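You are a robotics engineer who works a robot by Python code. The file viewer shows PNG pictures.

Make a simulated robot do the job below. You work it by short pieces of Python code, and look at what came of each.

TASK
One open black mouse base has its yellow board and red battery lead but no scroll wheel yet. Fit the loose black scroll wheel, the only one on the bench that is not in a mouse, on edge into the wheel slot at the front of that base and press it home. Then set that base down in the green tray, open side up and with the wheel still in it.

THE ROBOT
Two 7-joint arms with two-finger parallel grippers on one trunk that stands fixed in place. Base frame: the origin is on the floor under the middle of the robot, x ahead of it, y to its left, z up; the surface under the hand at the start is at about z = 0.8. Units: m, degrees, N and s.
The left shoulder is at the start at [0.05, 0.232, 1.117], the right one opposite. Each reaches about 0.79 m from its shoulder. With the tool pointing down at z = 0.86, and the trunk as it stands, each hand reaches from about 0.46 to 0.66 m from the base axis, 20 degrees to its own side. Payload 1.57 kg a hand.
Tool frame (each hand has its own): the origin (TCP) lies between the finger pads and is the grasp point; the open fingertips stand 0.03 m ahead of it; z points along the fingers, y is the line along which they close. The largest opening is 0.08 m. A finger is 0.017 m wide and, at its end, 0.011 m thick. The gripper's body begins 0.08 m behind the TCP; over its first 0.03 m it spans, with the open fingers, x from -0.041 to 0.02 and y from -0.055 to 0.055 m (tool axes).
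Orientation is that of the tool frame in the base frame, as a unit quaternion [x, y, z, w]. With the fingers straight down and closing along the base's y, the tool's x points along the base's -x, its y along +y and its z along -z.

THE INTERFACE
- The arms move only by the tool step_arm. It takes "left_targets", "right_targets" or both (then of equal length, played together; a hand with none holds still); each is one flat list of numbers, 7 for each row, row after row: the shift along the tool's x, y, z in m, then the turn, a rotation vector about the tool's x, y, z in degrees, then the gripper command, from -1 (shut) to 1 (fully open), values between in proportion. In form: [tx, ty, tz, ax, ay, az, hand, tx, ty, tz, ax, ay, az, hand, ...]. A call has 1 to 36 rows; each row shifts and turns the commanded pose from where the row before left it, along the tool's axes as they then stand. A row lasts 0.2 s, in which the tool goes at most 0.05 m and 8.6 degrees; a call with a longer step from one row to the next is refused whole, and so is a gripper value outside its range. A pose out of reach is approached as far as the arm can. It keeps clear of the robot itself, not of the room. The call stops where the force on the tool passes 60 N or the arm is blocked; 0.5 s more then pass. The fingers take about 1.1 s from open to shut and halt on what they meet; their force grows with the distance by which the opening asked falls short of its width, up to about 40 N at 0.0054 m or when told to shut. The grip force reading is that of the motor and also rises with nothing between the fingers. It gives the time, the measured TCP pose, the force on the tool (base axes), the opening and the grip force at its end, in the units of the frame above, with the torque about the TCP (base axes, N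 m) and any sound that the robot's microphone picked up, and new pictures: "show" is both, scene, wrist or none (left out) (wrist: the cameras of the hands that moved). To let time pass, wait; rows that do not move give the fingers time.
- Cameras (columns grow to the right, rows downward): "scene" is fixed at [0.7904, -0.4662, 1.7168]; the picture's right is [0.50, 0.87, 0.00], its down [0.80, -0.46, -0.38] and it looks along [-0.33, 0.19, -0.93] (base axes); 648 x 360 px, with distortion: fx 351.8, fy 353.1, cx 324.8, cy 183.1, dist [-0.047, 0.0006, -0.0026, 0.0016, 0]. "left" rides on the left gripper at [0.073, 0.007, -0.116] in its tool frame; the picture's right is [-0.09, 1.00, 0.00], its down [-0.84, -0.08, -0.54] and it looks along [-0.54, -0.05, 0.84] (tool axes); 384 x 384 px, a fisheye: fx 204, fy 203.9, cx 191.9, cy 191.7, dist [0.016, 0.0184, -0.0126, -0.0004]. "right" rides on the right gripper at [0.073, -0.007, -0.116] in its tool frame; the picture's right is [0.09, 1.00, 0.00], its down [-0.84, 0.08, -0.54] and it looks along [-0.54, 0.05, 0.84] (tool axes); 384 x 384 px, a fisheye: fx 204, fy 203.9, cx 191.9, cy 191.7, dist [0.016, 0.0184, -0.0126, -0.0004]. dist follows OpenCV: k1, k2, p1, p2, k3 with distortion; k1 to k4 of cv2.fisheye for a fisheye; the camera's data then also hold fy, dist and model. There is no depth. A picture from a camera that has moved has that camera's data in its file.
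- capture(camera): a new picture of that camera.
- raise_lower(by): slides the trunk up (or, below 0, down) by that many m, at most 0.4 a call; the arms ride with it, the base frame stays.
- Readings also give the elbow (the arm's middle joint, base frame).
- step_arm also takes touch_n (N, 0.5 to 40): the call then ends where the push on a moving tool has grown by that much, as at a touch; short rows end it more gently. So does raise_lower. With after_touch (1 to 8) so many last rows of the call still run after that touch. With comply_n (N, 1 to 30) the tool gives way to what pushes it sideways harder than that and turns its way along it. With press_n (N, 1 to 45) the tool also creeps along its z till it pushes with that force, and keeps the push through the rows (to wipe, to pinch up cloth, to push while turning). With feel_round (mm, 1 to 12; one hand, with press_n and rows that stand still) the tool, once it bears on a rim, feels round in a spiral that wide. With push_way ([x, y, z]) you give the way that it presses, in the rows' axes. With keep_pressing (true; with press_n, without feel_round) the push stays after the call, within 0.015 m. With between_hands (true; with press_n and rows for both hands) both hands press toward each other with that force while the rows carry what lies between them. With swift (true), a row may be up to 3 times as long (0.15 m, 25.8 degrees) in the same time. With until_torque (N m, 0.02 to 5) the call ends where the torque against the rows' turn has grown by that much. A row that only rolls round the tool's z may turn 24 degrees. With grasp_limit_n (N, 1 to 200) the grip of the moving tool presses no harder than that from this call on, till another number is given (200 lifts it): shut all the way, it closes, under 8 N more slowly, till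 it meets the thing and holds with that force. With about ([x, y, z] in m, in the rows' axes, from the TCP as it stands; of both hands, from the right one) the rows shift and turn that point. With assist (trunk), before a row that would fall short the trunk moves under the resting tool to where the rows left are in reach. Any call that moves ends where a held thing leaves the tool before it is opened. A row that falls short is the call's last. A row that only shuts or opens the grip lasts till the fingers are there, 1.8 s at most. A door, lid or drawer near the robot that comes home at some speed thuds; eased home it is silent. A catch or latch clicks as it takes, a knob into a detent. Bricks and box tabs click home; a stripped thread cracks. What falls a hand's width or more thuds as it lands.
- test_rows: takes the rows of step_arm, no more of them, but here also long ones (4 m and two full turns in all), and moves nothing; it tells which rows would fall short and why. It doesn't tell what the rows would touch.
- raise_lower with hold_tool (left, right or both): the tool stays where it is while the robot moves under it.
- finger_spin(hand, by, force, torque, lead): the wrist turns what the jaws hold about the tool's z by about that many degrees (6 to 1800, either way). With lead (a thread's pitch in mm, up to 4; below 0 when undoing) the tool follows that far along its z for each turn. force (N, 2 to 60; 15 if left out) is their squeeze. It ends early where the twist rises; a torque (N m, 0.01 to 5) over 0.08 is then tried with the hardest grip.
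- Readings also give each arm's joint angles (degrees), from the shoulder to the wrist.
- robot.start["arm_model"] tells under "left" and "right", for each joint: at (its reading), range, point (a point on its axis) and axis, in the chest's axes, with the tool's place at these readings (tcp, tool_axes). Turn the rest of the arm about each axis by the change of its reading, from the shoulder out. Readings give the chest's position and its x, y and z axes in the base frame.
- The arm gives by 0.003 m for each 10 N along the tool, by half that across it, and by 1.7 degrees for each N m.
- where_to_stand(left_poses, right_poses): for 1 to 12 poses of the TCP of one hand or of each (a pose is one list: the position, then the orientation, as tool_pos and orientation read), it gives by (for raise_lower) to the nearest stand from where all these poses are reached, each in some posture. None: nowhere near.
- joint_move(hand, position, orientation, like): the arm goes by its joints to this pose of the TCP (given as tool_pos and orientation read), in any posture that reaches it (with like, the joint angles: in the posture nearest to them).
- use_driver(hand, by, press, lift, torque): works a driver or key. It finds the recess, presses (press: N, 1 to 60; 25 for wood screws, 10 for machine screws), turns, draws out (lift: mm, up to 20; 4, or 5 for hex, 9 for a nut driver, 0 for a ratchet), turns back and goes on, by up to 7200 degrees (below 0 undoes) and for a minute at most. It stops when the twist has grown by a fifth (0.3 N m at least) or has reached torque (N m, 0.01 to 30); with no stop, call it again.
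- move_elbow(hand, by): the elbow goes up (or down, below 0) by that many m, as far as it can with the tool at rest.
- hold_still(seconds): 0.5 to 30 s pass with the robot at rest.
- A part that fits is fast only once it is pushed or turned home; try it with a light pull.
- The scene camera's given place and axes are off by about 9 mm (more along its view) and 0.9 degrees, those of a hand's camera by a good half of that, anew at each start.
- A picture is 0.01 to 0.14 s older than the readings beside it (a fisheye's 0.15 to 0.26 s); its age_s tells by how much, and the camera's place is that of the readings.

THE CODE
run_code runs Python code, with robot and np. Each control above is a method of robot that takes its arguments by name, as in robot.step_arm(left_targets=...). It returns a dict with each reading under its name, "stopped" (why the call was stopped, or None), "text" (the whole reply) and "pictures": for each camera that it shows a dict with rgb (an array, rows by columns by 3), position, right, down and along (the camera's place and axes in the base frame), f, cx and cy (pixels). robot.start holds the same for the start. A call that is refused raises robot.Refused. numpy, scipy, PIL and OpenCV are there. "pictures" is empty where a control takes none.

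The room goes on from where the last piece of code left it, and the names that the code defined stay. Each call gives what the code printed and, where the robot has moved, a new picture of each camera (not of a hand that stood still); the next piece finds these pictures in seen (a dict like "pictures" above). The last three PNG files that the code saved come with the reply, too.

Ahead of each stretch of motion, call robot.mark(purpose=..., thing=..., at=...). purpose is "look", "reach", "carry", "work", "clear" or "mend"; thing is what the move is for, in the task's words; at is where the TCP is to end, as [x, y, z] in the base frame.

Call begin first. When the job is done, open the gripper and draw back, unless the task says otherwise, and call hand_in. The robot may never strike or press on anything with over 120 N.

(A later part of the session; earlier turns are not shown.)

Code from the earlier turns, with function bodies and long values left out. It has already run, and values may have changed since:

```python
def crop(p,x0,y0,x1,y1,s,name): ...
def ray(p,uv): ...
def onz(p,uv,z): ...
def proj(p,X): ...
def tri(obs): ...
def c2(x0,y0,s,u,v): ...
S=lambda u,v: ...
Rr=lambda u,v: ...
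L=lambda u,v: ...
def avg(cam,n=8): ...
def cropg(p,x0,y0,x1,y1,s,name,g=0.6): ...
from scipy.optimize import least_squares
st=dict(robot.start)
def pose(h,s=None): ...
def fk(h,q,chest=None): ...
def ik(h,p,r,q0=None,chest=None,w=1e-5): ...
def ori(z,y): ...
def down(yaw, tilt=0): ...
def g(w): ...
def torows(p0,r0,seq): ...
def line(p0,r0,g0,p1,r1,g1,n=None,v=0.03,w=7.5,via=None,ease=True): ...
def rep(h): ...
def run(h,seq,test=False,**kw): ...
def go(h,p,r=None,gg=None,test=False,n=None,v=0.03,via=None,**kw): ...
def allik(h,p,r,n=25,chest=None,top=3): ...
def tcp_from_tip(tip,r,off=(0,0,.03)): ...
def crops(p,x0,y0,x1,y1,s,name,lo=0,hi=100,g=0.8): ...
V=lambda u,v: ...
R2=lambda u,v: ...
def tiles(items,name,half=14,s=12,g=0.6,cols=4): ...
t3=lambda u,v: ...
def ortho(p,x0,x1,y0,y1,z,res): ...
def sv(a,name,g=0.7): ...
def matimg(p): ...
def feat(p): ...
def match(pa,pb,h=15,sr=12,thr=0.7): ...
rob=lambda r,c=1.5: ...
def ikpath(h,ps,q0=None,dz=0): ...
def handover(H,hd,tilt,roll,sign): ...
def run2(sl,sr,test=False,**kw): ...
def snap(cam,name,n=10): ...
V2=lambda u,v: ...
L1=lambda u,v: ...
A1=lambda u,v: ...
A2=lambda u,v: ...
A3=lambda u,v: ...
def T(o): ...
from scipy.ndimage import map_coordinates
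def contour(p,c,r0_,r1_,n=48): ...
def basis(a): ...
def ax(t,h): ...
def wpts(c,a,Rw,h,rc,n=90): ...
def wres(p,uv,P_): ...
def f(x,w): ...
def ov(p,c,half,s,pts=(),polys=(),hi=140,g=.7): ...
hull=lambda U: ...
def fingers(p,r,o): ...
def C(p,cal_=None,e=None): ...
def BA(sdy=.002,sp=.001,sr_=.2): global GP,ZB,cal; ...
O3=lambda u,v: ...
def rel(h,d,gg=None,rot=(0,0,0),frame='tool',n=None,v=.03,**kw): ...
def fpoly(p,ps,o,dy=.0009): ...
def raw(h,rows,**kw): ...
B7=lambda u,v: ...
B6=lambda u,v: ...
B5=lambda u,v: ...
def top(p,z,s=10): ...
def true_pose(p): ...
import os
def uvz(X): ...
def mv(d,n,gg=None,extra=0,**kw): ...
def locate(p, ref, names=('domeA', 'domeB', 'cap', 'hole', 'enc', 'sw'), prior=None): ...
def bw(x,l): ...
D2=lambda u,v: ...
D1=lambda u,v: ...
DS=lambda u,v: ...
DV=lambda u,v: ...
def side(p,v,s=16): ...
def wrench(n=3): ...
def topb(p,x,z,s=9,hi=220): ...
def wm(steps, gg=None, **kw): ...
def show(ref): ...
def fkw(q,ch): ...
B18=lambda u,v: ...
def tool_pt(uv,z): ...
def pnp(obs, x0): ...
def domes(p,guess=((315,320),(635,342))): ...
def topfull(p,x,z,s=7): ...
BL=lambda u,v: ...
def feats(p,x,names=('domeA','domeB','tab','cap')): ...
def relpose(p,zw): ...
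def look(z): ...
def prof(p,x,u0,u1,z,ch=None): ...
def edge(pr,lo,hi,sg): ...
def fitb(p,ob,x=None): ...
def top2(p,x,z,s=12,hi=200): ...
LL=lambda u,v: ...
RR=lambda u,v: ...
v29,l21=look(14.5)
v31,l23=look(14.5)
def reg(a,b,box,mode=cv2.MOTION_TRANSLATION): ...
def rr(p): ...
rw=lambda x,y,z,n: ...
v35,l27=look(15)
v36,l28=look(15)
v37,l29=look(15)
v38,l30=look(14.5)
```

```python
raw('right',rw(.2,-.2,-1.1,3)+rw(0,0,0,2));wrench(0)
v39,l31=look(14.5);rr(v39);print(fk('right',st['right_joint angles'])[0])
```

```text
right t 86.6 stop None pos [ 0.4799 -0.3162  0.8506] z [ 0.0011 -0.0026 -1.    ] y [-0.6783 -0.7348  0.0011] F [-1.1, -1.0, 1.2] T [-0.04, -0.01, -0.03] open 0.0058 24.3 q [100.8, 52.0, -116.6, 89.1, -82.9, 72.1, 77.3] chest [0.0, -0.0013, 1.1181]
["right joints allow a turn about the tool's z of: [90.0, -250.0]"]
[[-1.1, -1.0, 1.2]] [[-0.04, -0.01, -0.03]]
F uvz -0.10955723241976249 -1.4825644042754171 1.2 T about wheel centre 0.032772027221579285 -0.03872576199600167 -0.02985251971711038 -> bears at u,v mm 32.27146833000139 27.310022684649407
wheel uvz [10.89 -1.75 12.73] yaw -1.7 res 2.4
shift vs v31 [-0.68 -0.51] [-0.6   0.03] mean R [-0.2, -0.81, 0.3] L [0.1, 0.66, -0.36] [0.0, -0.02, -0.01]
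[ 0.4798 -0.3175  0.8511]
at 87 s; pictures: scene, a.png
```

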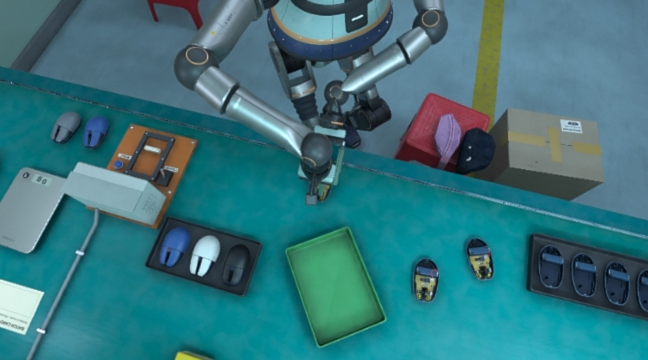

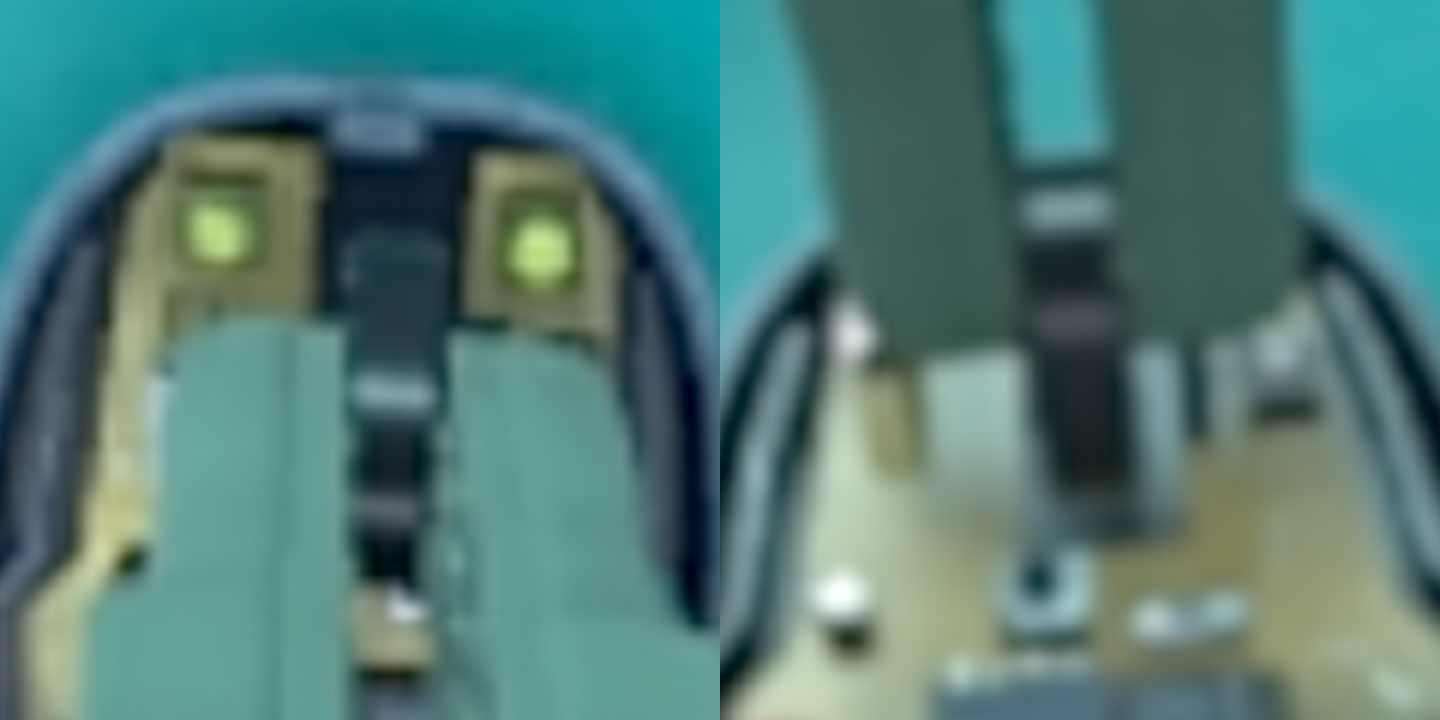

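```python
raw('right',rw(0,0,6.4,5)+rw(0,0,0,3));wrench(0)
v40,l32=look(14.5);rr(v40);os.replace('a.png','b.png')
raw('right',rw(0,.4,-6.2,4)+rw(0,0,0,2));wrench(0)
v41,l33=look(14.5);rr(v41)
```

```text
right t 88.3 stop None pos [ 0.4801 -0.3148  0.8494] z [ 0. -0. -1.] y [-0.6783 -0.7348  0.    ] F [-3.3, 0.1, 11.9] T [0.0, 0.15, 0.07] open 0.0058 24.4 q [100.4, 51.8, -116.4, 88.5, -82.7, 72.0, 76.8] chest [-0.0002, 0.001, 1.1175]
["right joints allow a turn about the tool's z of: [90.0, -250.0]"]
[[-3.3, 0.1, 11.9]] [[0.0, 0.15, 0.07]]
F uvz -2.4625708819099232 -2.1990326626881584 11.9 T about wheel centre -0.02188897783460122 0.017691033021175966 0.07 -> bears at u,v mm -1.4866414303509214 -1.8394099020673291
wheel uvz [10.2  -0.31  8.6 ] yaw 0.6 res 7.7
shift vs v31 [ 1.03 -0.27] [1.04 0.3 ] mean R [-3.67, -0.64, 12.47] L [1.62, -0.62, -0.19] [0.06, -0.07, 0.01]
right t 89.6 stop None pos [ 0.4795 -0.3173  0.8525] z [ 0.0011 -0.0026 -1.    ] y [-0.6783 -0.7348  0.0011] F [-0.9, 0.2, -1.0] T [0.03, 0.02, 0.0] open 0.0058 24.3 q [100.8, 52.3, -116.4, 89.2, -82.9, 72.3, 77.1] chest [0.0001, -0.0009, 1.1176]
["right joints allow a turn about the tool's z of: [90.0, -250.0]"]
[[-0.9, 0.2, -1.0]] [[0.03, 0.02, 0.0]]
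F uvz -0.7905078490498098 -0.4744442439219212 -1.0 T about wheel centre 0.02550784559746567 0.0058129795957111595 7.791313363202134e-05 -> bears at u,v mm 5.81297959571116 -25.507845597465668
wheel uvz [11.25 -1.82 12.7 ] yaw -2.1 res 2.0
shift vs v31 [-0.54 -0.24] [-0.43  0.22] mean R [-0.24, 0.02, 0.32] L [0.01, -0.1, 0.33] [-0.02, 0.02, 0.04]
at 90 s; pictures: scene, b.png, a.png
```

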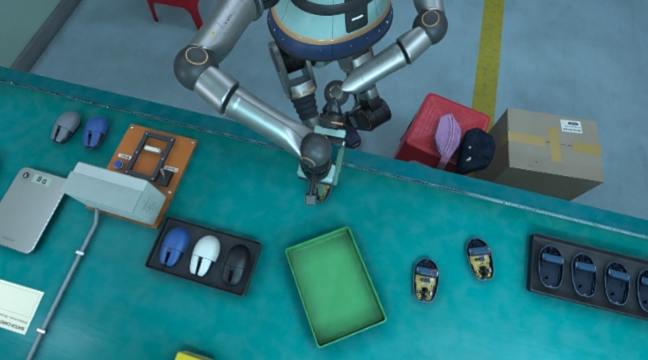

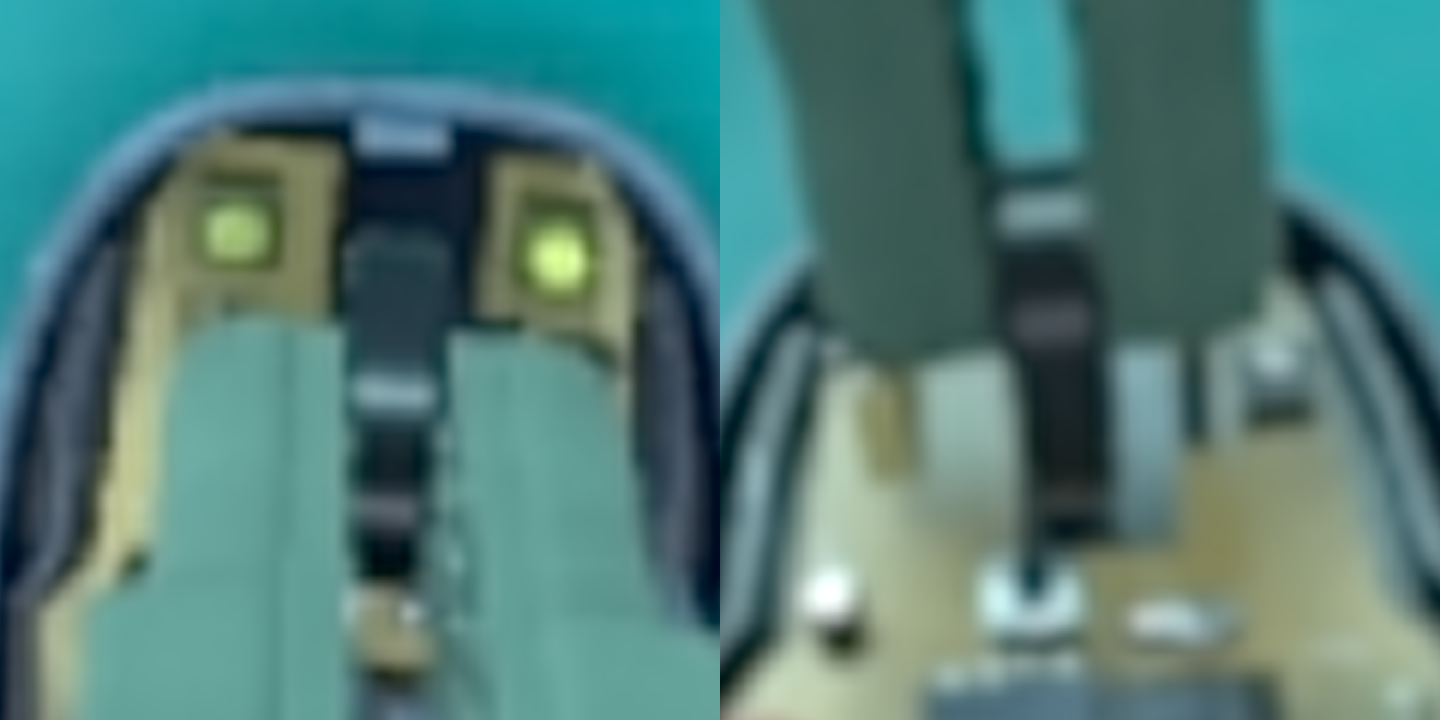

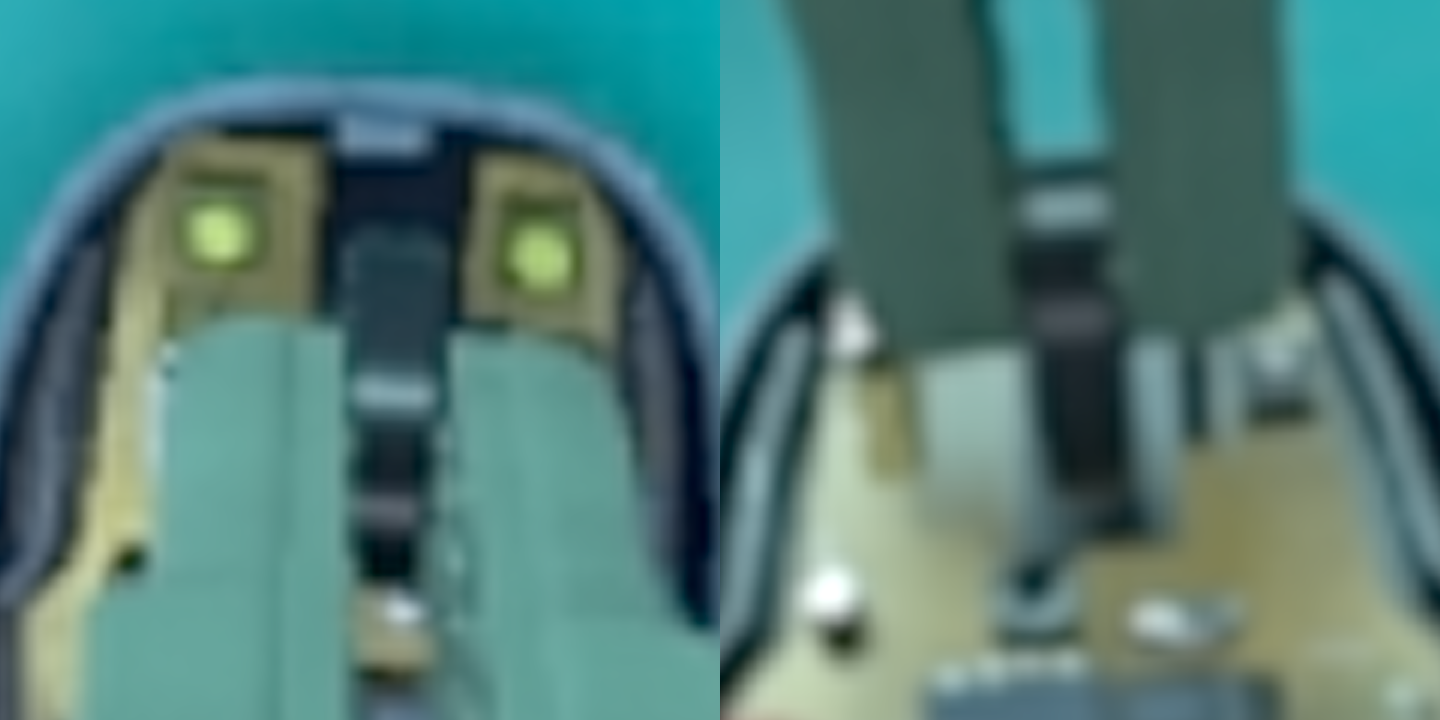

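```python
raw('right',rw(0,1.3,-.2,2)+rw(0,0,0,5));wrench(0)
v42,l34=look(14.5);rr(v42)
def regL(a,b,box):
    A,B=[np.asarray(p['rgb'],np.float32).mean(-1) for p in (a,b)];x0_,y0_,x1_,y1_=box;Y,X=np.mgrid[y0_:y1_,x0_:x1_]
    def f(t):
        s=map_coordinates(B,[Y+t[1],X+t[0]],order=3).ravel();m=A[Y,X].ravel();return (s-s.mean())/s.std()-(m-m.mean())/m.std()
    return least_squares(f,[.3,.3],diff_step=.03).x.round(2)
print('left cam: wheel',regL(l33,l34,(176,103,200,121)),'base',regL(l33,l34,(160,143,222,168)))
```

```text
right t 91.1 stop None pos [ 0.4777 -0.318   0.851 ] z [ 0.0019 -0.0007 -1.    ] y [-0.6783 -0.7348 -0.0007] F [-0.4, 0.2, -0.8] T [0.0, 0.02, 0.02] open 0.0058 24.4 q [100.8, 52.5, -116.4, 89.3, -82.9, 72.3, 77.0] chest [0.0001, -0.0009, 1.1176]
["right joints allow a turn about the tool's z of: [90.0, -250.0]"]
[[-0.4, 0.2, -0.8]] [[0.0, 0.02, 0.02]]
F uvz -0.42782066354366594 -0.13026695607504415 -0.8 T about wheel centre -0.008924899368429154 -0.0013766985182241257 0.019996993369079858 -> bears at u,v mm -1.720873147780157 11.156124210536442
wheel uvz [11.2  -2.44 13.29] yaw -0.2 res 2.4
shift vs v31 [-1.67 -0.92] [-1.56 -0.04] mean R [-0.36, 0.34, -0.29] L [-0.11, -0.22, 0.05] [-0.03, -0.01, -0.03]
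left cam: wheel [ 1.82 -1.16] base [ 0.48 -0.34]
at 91 s; pictures: scene, a.png
```

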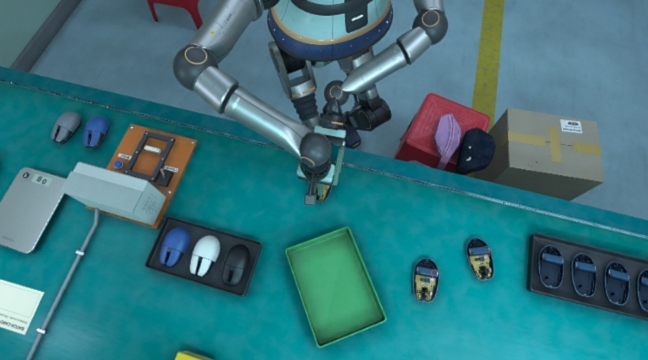

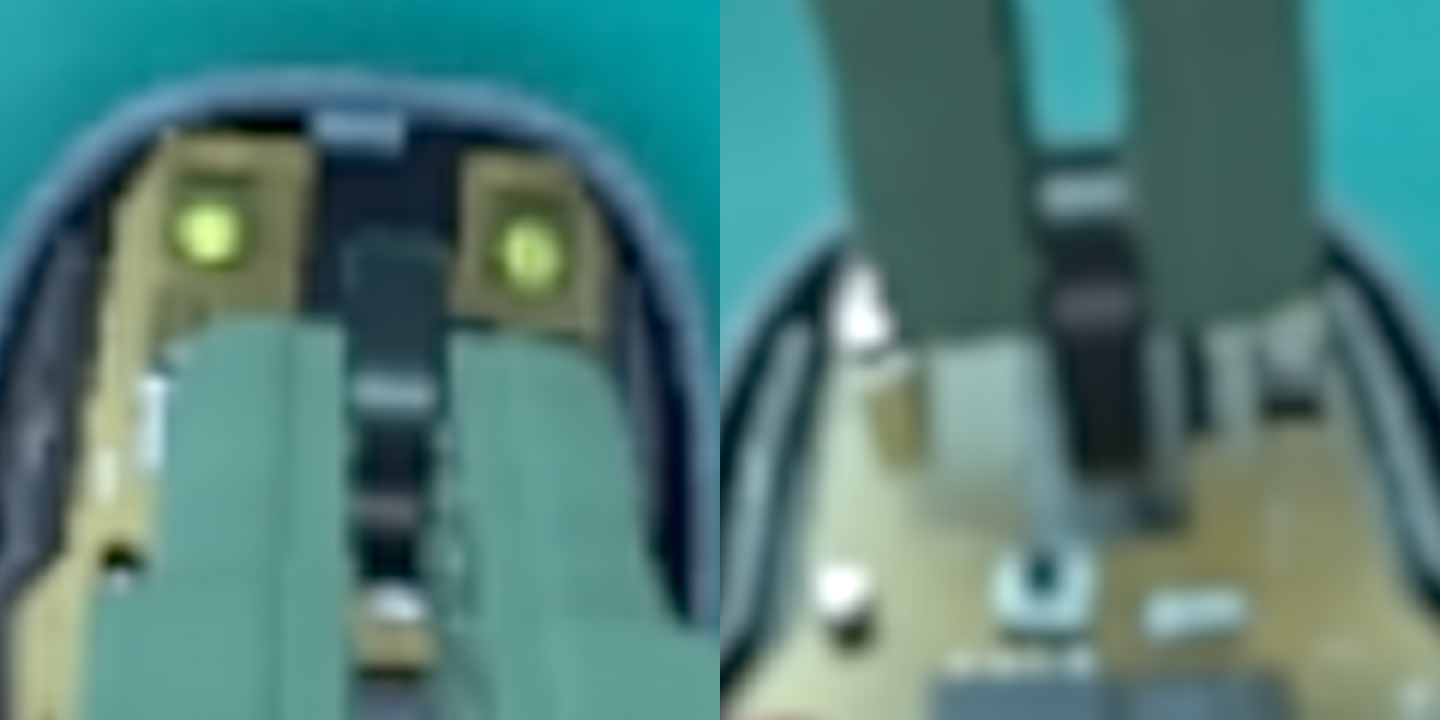

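```python
robot.mark(purpose='clear',thing='scroll wheel in the wheel slot',at=pose('right')[0].tolist())
raw('right',[[0]*6+[g(.016)]])
v43,l35=look(14.5);rr(v43)
for nm,p in (('l21 v=0',l21),('l23 +1.35',l23),('l32 +2.2',l32),('l33 +.95',l33),('l34 0',l34),('now',l35)):
    a=np.asarray(p['rgb'],float).mean(-1);us=np.arange(180,197,.05);I=np.mean([map_coordinates(a,[np.full(us.size,y),us],order=3) for y in (132,133,134,135)],0);d=np.gradient(I)
    m1=(us>181)&(us<188.5);m2=(us>188.5)&(us<196);c=(us[m1][d[m1].argmin()]+us[m2][d[m2].argmax()])/2
    print(nm,round(c,2),round(c-regL(l33,p,(160,143,222,168))[0],2))
```

```text
right t 91.7 stop None pos [ 0.4777 -0.318   0.851 ] z [ 0.0019 -0.0007 -1.    ] y [-0.6783 -0.7348 -0.0007] F [0.7, -0.2, 0.1] T [-0.02, -0.01, 0.03] open 0.0156 0.1 q [100.8, 52.5, -116.4, 89.3, -82.9, 72.3, 77.0] chest [0.0001, -0.0009, 1.1176]
["right joints allow a turn about the tool's z of: [90.0, -250.0]"]
wheel uvz [ 9.67 -3.1   8.53] yaw -0.3 res 7.4
shift vs v31 [-1.94 -0.81] [-2.06 -0.27] mean R [0.01, 0.29, 0.22] L [0.07, -0.26, -0.25] [-0.01, 0.0, 0.03]
l21 v=0 188.75 188.59
l23 +1.35 187.33 187.24
l32 +2.2 186.73 186.78
l33 +.95 188.03 188.03
l34 0 189.8 189.32
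now 189.75 189.42
at 92 s; pictures: scene, right, a.png
```

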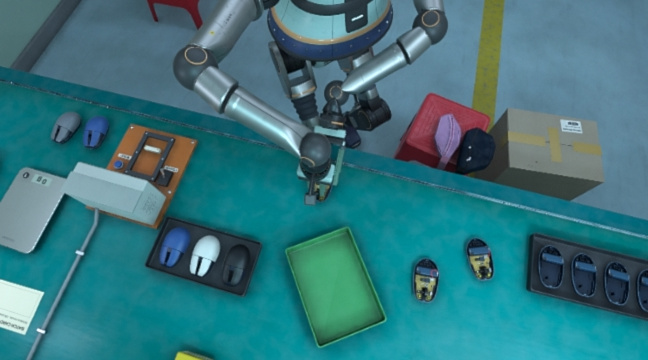

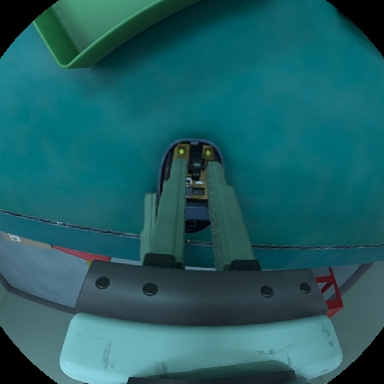

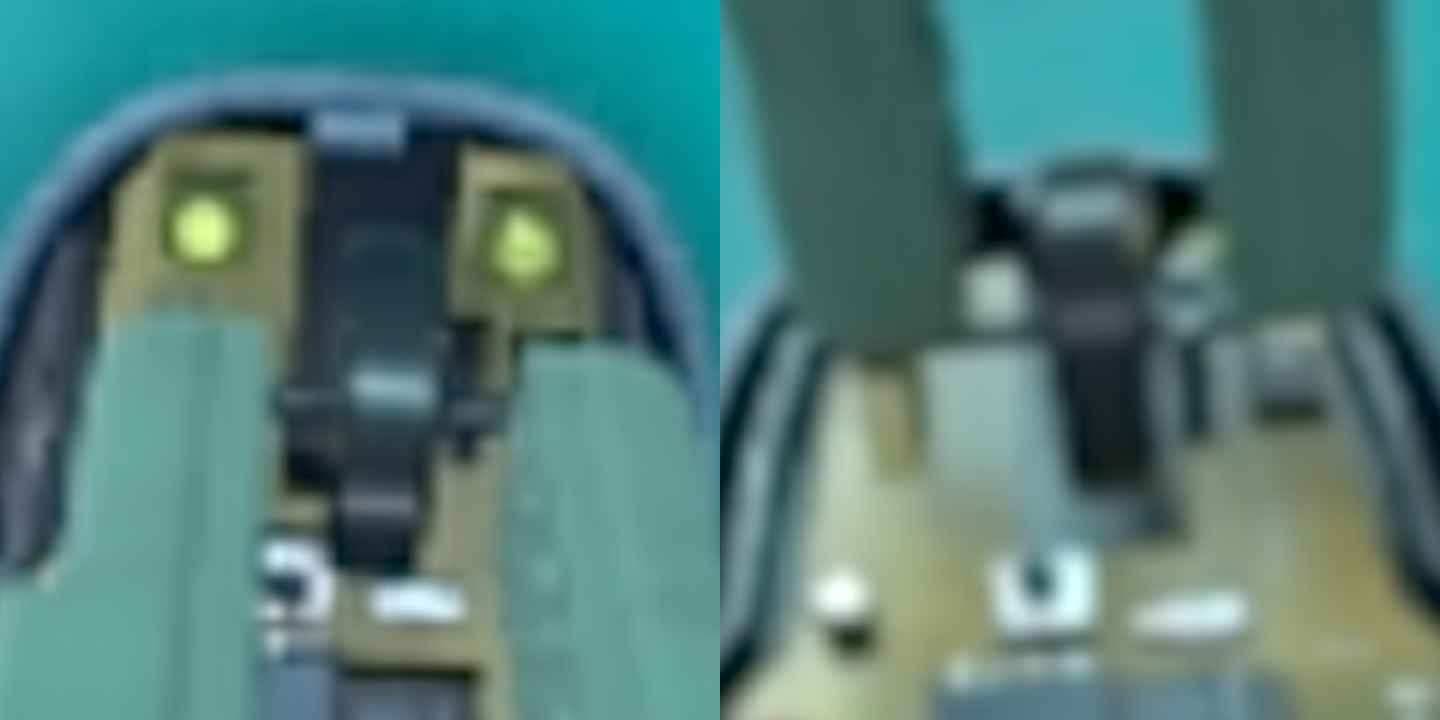

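```python
robot.mark(purpose='work',thing='scroll wheel, pressed home in the wheel slot',at=(pose('right')[0]+[.001,.001,-.001]).tolist())
raw('right',[[0,-.0002,.0012,0,0,0,g(.016)],[0]*6+[-1]])
if st['right_finger_force']<20: raw('right',[[0]*6+[-1]])
v44,l36=look(14.5);rr(v44)
raw('right',rw(0,0,1.2,1)+rw(0,-4.2,0,5)+rw(0,0,0,3));wrench(0)
v45,l37=look(14.5);rr(v45)
```

```text
right t 93.0 stop None pos [ 0.4787 -0.3178  0.8487] z [ 0.0019 -0.0007 -1.    ] y [-0.6783 -0.7348 -0.0007] F [0.5, 0.3, -0.6] T [0.02, -0.01, -0.01] open 0.0057 24.4 q [100.6, 52.4, -116.4, 89.2, -83.0, 72.2, 77.0] chest [0.0001, -0.0009, 1.1176]
["right joints allow a turn about the tool's z of: [90.0, -250.0]"]
wheel uvz [10.84 -1.13 11.13] yaw 3.8 res 5.4
shift vs v31 [-2.12 -0.02] [-1.77  0.34] mean R [0.01, 0.29, 0.22] L [0.07, -0.26, -0.25] [-0.02, -0.02, -0.05]
right t 94.9 stop None pos [ 0.4808 -0.3182  0.8495] z [-0.0029 -0.0074 -1.    ] y [-0.681  -0.7323  0.0074] F [-3.1, -4.2, 5.3] T [-0.18, 0.15, 0.03] open 0.0057 24.8 q [100.5, 51.7, -116.4, 88.6, -83.0, 72.6, 77.3] chest [-0.0004, -0.0009, 1.1177]
["right joints allow a turn about the tool's z of: [90.0, -250.0]", 'heard: snap']
[[-3.1, -4.2, 5.3]] [[-0.18, 0.15, 0.03]]
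F uvz 0.6424286677756753 -5.180471542902246 5.3 T about wheel centre -0.04069563318987849 0.009259883488077502 0.03039898194623341 -> bears at u,v mm -1.7471478279391515 -7.678421356580848
wheel uvz [10.99 -1.29 11.25] yaw 3.8 res 5.3
shift vs v31 [-2.06  0.24] [-1.57  0.18] mean R [-2.85, -4.29, 5.83] L [0.7, 0.11, 0.16] [0.02, 0.03, 0.03]
at 95 s; pictures: scene, right, a.png
```

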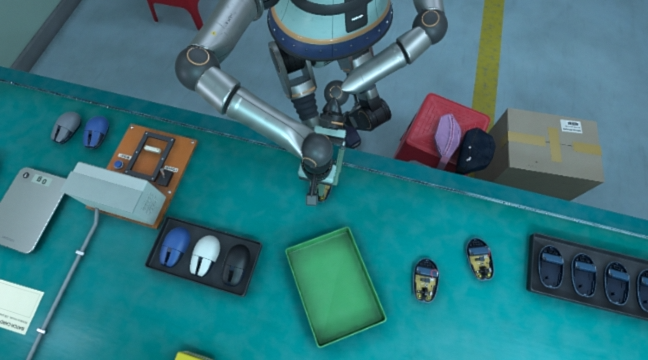

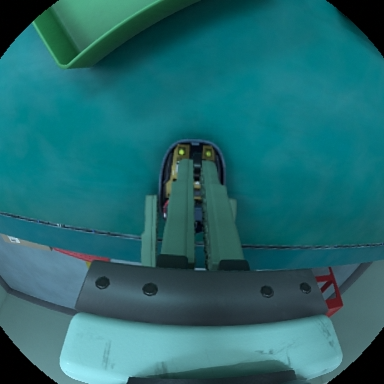

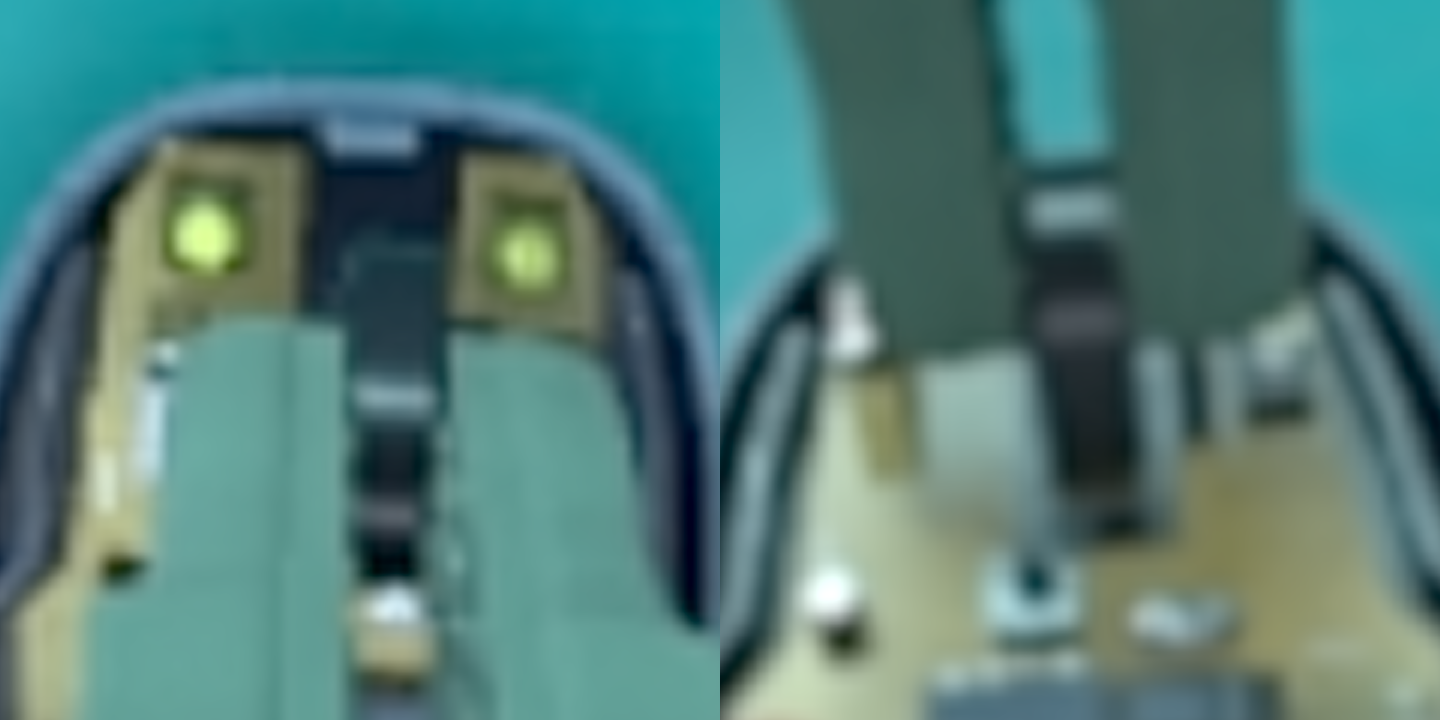

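```python
def avg(cam,n=8):
    ims=[]
    for i in range(n):
        r=robot.capture(camera=cam);p=r['pictures'][cam]; ims.append(np.asarray(p['rgb'],float))
        if 'heard' in r['text']: print('CAPTURE',r['text'])
    p=dict(p); p['rgb']=np.mean(ims,0); return p
raw('right',rw(0,4.0,0,4)+rw(0,0,-1.0,1)+rw(0,0,0,3));wrench(0)
v46,l38=look(14.5);rr(v46)
def wl(p):
    a=np.asarray(p['rgb'],float).mean(-1);us=np.arange(180,197,.05);I=np.mean([map_coordinates(a,[np.full(us.size,y),us],order=3) for y in (132,133,134,135)],0);d=np.gradient(I)
    m1=(us>181)&(us<188.5);m2=(us>188.5)&(us<196);c=(us[m1][d[m1].argmin()]+us[m2][d[m2].argmax()])/2;b=regL(l33,p,(160,143,222,168))
    print('left cam wheel',round(c,2),'base',b,'rel',round(c-b[0],2))
for p in (l36,l37,l38): wl(p)
```

```text
right t 96.6 stop None pos [ 0.4792 -0.3163  0.8499] z [ 0.0026  0.0011 -1.    ] y [-0.6796 -0.7335 -0.0026] F [0.0, 2.7, 2.6] T [0.02, -0.03, 0.03] open 0.0057 24.4 q [100.5, 52.4, -116.2, 89.1, -83.0, 72.1, 77.0] chest [0.0001, -0.0007, 1.1176]
["right joints allow a turn about the tool's z of: [90.0, -250.0]"]
[[0.0, 2.7, 2.6]] [[0.02, -0.03, 0.03]]
F uvz -1.8585573543731355 1.958510801733177 2.6 T about wheel centre -0.03755712171482673 -0.07665457370991899 0.02974105609267311 -> bears at u,v mm 29.48252834996884 -14.445046813394894
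wheel uvz [11.17 -1.54 11.9 ] yaw 1.9 res 4.2
shift vs v31 [-1.5   0.16] [-1.2   0.15] mean R [0.71, 0.74, 2.61] L [0.33, 0.08, -0.04] [0.07, -0.04, 0.05]
left cam wheel 189.63 base [0.41 0.08] rel 189.22
left cam wheel 188.58 base [0.1  0.01] rel 188.48
left cam wheel 188.43 base [0.1 0. ] rel 188.33
at 97 s; pictures: scene, a.png
```

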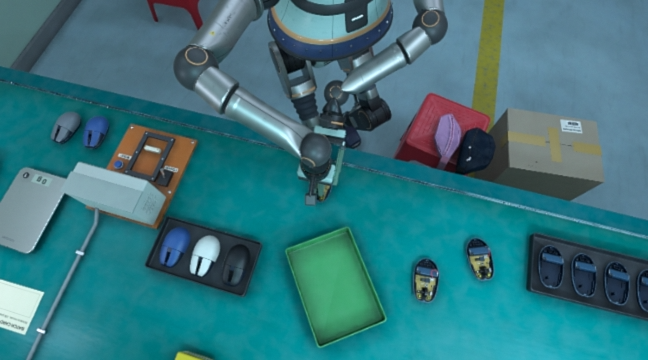

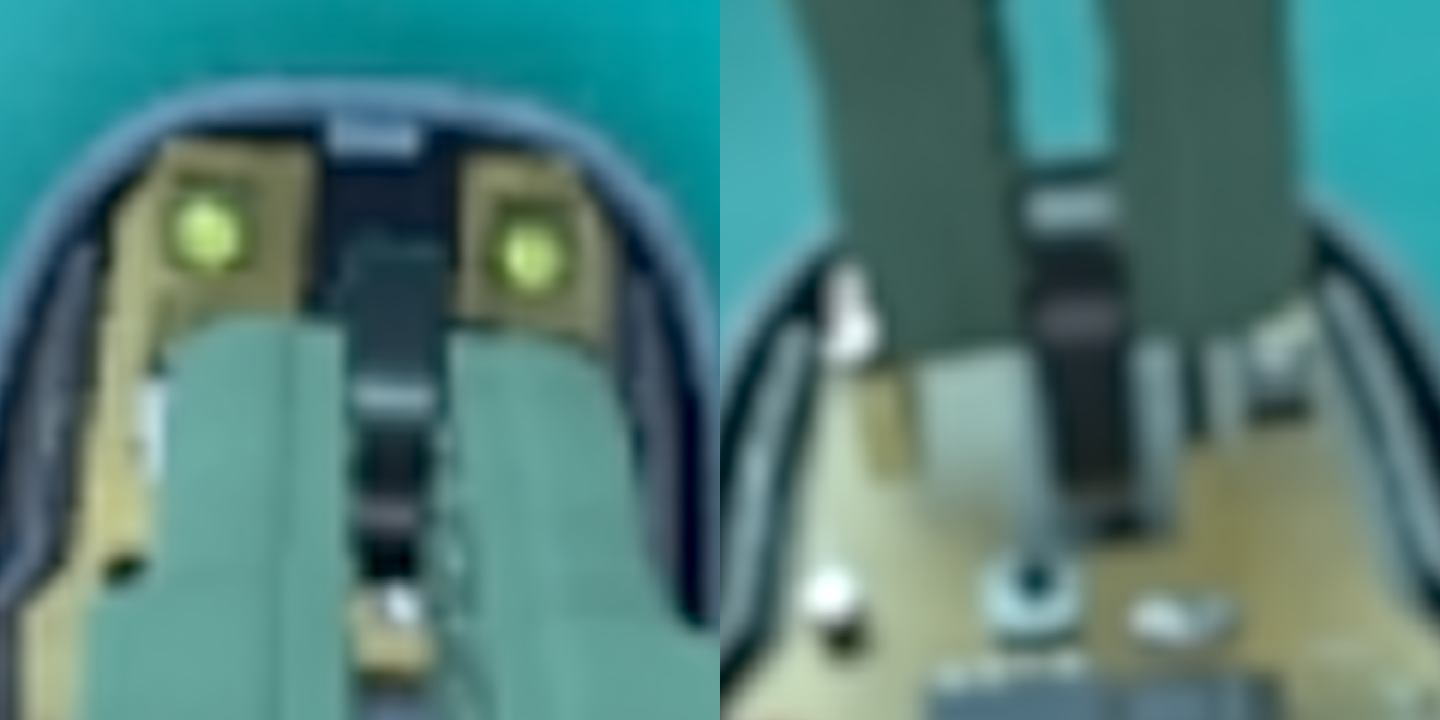

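```python
raw('right',rw(0,.4,-1.2,3)+rw(0,0,0,4));wrench(0)
v47,l39=look(14.5);rr(v47);wl(l39)
```

```text
right t 98.1 stop None pos [ 0.479  -0.318   0.8502] z [ 0.0007  0.0019 -1.    ] y [-0.6796 -0.7335 -0.0019] F [0.1, 0.0, -0.1] T [-0.02, 0.01, -0.03] open 0.0057 24.1 q [100.5, 52.5, -116.3, 89.2, -83.0, 72.3, 77.0] chest [0.0001, -0.0009, 1.1176]
["right joints allow a turn about the tool's z of: [90.0, -250.0]"]
[[0.1, 0.0, -0.1]] [[-0.02, 0.01, -0.03]]
F uvz 0.07253743710122877 0.06883545756937541 -0.1 T about wheel centre -0.023931083284322027 -0.003826684848828237 -0.029993110510436634 -> bears at u,v mm -38.26684848828237 239.31083284322028
wheel uvz [10.85 -2.64 10.8 ] yaw 1.9 res 5.8
shift vs v31 [-2.77  0.13] [-2.52  0.17] mean R [-0.31, 0.13, 0.37] L [0.16, -0.34, -0.01] [0.01, 0.0, -0.02]
left cam wheel 189.9 base [0.13 0.03] rel 189.77
at 98 s; pictures: scene, a.png
```

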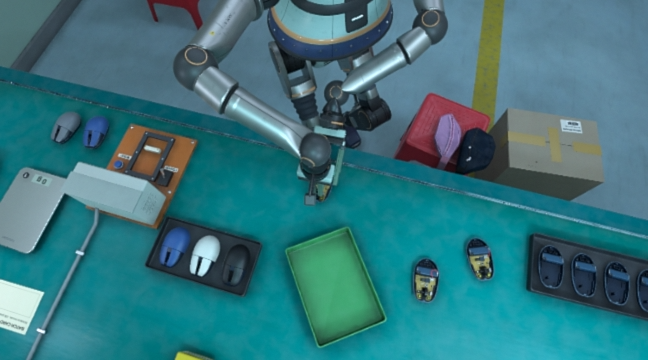

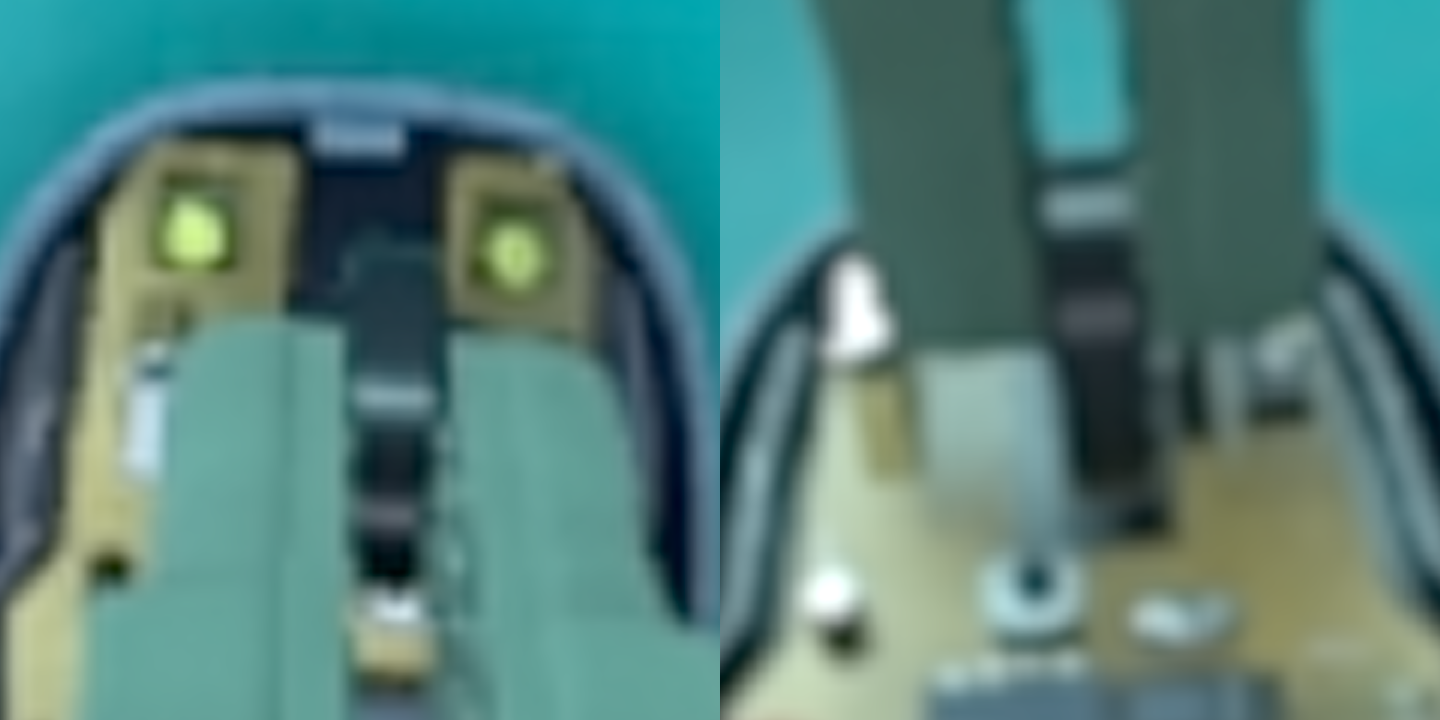

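```python
robot.mark(purpose='clear',thing='scroll wheel in the wheel slot',at=pose('right')[0].tolist())
raw('right',[[0]*6+[g(.016)]])
v48,l40=look(14.5);rr(v48);wl(l40)
```

```text
right t 98.7 stop None pos [ 0.4785 -0.3176  0.8507] z [ 0.0019 -0.0007 -1.    ] y [-0.6796 -0.7335 -0.0007] F [-0.5, -0.5, 1.0] T [0.03, -0.02, 0.03] open 0.0158 0.0 q [100.6, 52.6, -116.2, 89.4, -83.1, 72.3, 77.2] chest [0.0001, -0.0009, 1.1176]
["right joints allow a turn about the tool's z of: [90.0, -250.0]"]
wheel uvz [ 8.57 -4.05  6.98] yaw -0.8 res 9.5
shift vs v31 [-2.79 -1.75] [-2.79 -1.38] mean R [0.16, 0.39, 0.16] L [-0.16, -0.15, 0.03] [-0.02, 0.02, -0.02]
left cam wheel 190.15 base [-0.02  0.07] rel 190.17
at 99 s; pictures: scene, right, a.png
```

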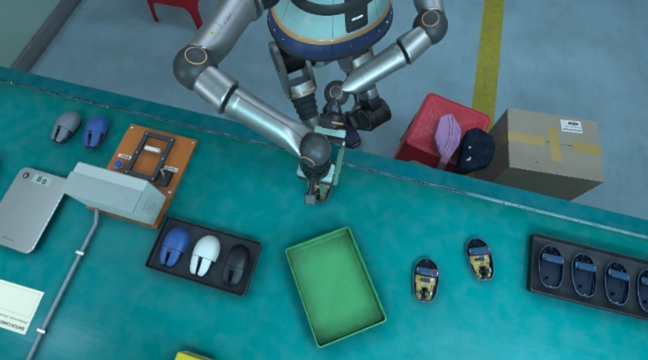

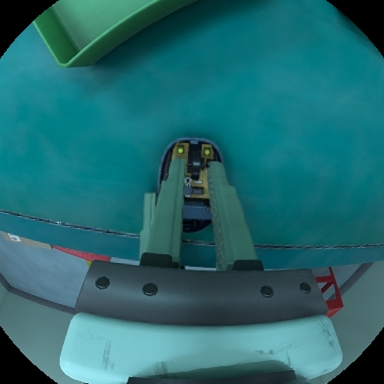

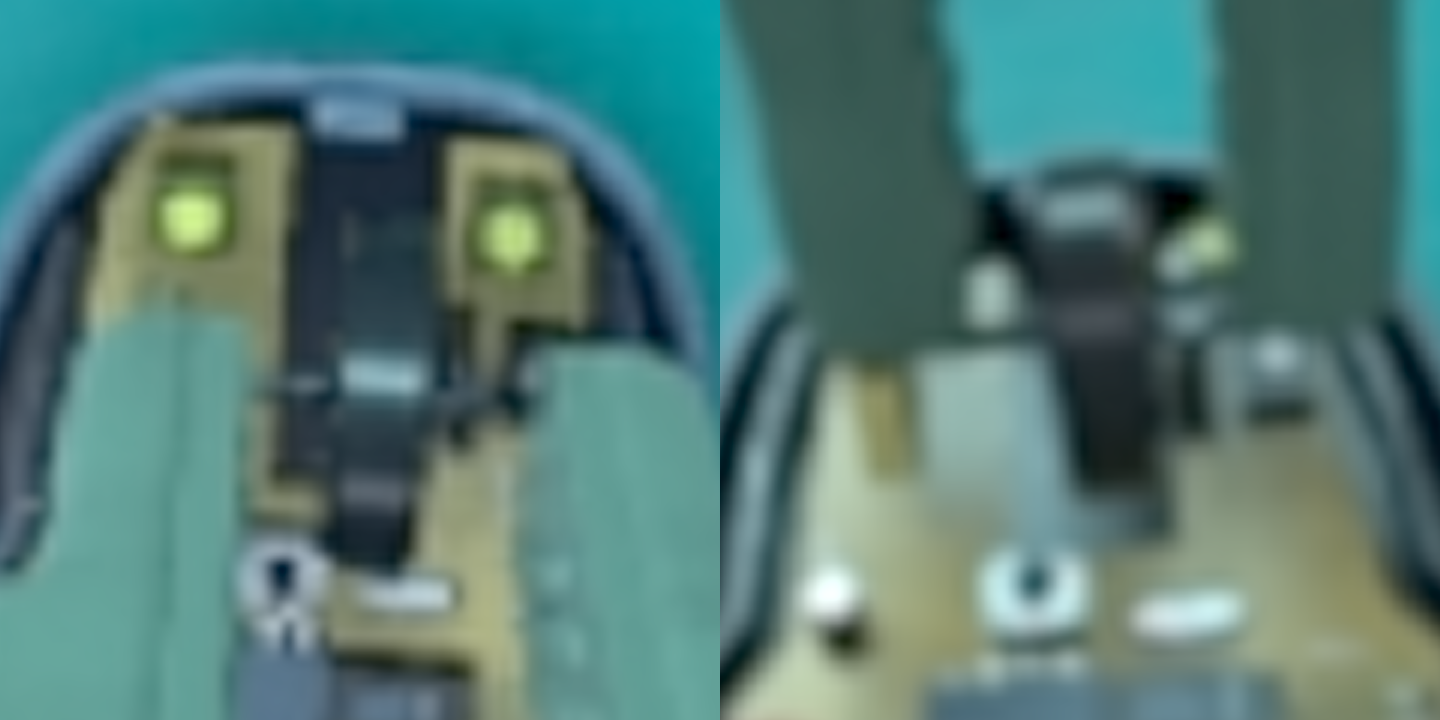

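```python
robot.mark(purpose='work',thing='scroll wheel, checked with a light pull',at=(pose('right')[0]+[0,0,.002]).tolist())
raw('right',[[0]*6+[-1]])
v49,l41=look(14.5);rr(v49);wl(l41);os.replace('a.png','b.png')
raw('right',rw(0,.3,0,1)+rw(0,0,-1.6,4)+rw(0,0,0,4));wrench(0)
v50,l42=look(16);rr(v50);wl(l42);print('left cam: wheel',regL(l41,l42,(176,103,200,121)),'base',regL(l41,l42,(160,143,222,168)))
```

```text
right t 99.9 stop None pos [ 0.4785 -0.3175  0.8507] z [ 0.0019 -0.0007 -1.    ] y [-0.6796 -0.7335 -0.0007] F [-0.4, -0.5, -0.2] T [-0.01, -0.05, -0.01] open 0.0056 23.8 q [100.6, 52.6, -116.2, 89.4, -83.1, 72.3, 77.1] chest [0.0001, -0.0009, 1.1176]
["right joints allow a turn about the tool's z of: [90.0, -250.0]"]
wheel uvz [11.26 -3.07 14.52] yaw -0.1 res 1.2
shift vs v31 [-2.71 -1.02] [-2.62 -0.69] mean R [0.16, -0.02, 0.35] L [-0.16, -0.32, -0.17] [0.0, -0.02, 0.03]
left cam wheel 190.18 base [0.13 0.03] rel 190.05
right t 101.8 stop None pos [ 0.4782 -0.3197  0.8517] z [ 0.0007  0.0019 -1.    ] y [-0.6796 -0.7335 -0.0019] F [-0.7, 0.4, -0.7] T [0.01, 0.02, 0.01] open 0.0056 24.7 q [100.6, 52.7, -116.2, 89.2, -83.0, 72.5, 76.8] chest [0.0001, -0.0009, 1.1177]
["right joints allow a turn about the tool's z of: [90.0, -250.0]"]
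[[-0.7, 0.4, -0.7]] [[0.01, 0.02, 0.01]]
F uvz -0.7831038899861029 -0.1916984545807128 -0.7 T about wheel centre 0.000627477933130663 -0.0075642707517308925 0.009940969432602625 -> bears at u,v mm -10.806101073901276 -0.8963970473295186
wheel uvz [11.58 -3.9  14.66] yaw 0.7 res 1.6
shift vs v31 [-3.9  -0.89] [-3.63 -0.45] mean R [-0.93, 0.6, -0.94] L [0.81, -0.33, 0.87] [-0.01, -0.02, 0.02]
left cam wheel 188.7 base [0.08 0.05] rel 188.62
left cam: wheel [ 1.3  -0.77] base [-0.05 -0.01]
at 102 s; pictures: scene, right, b.png, a.png
```

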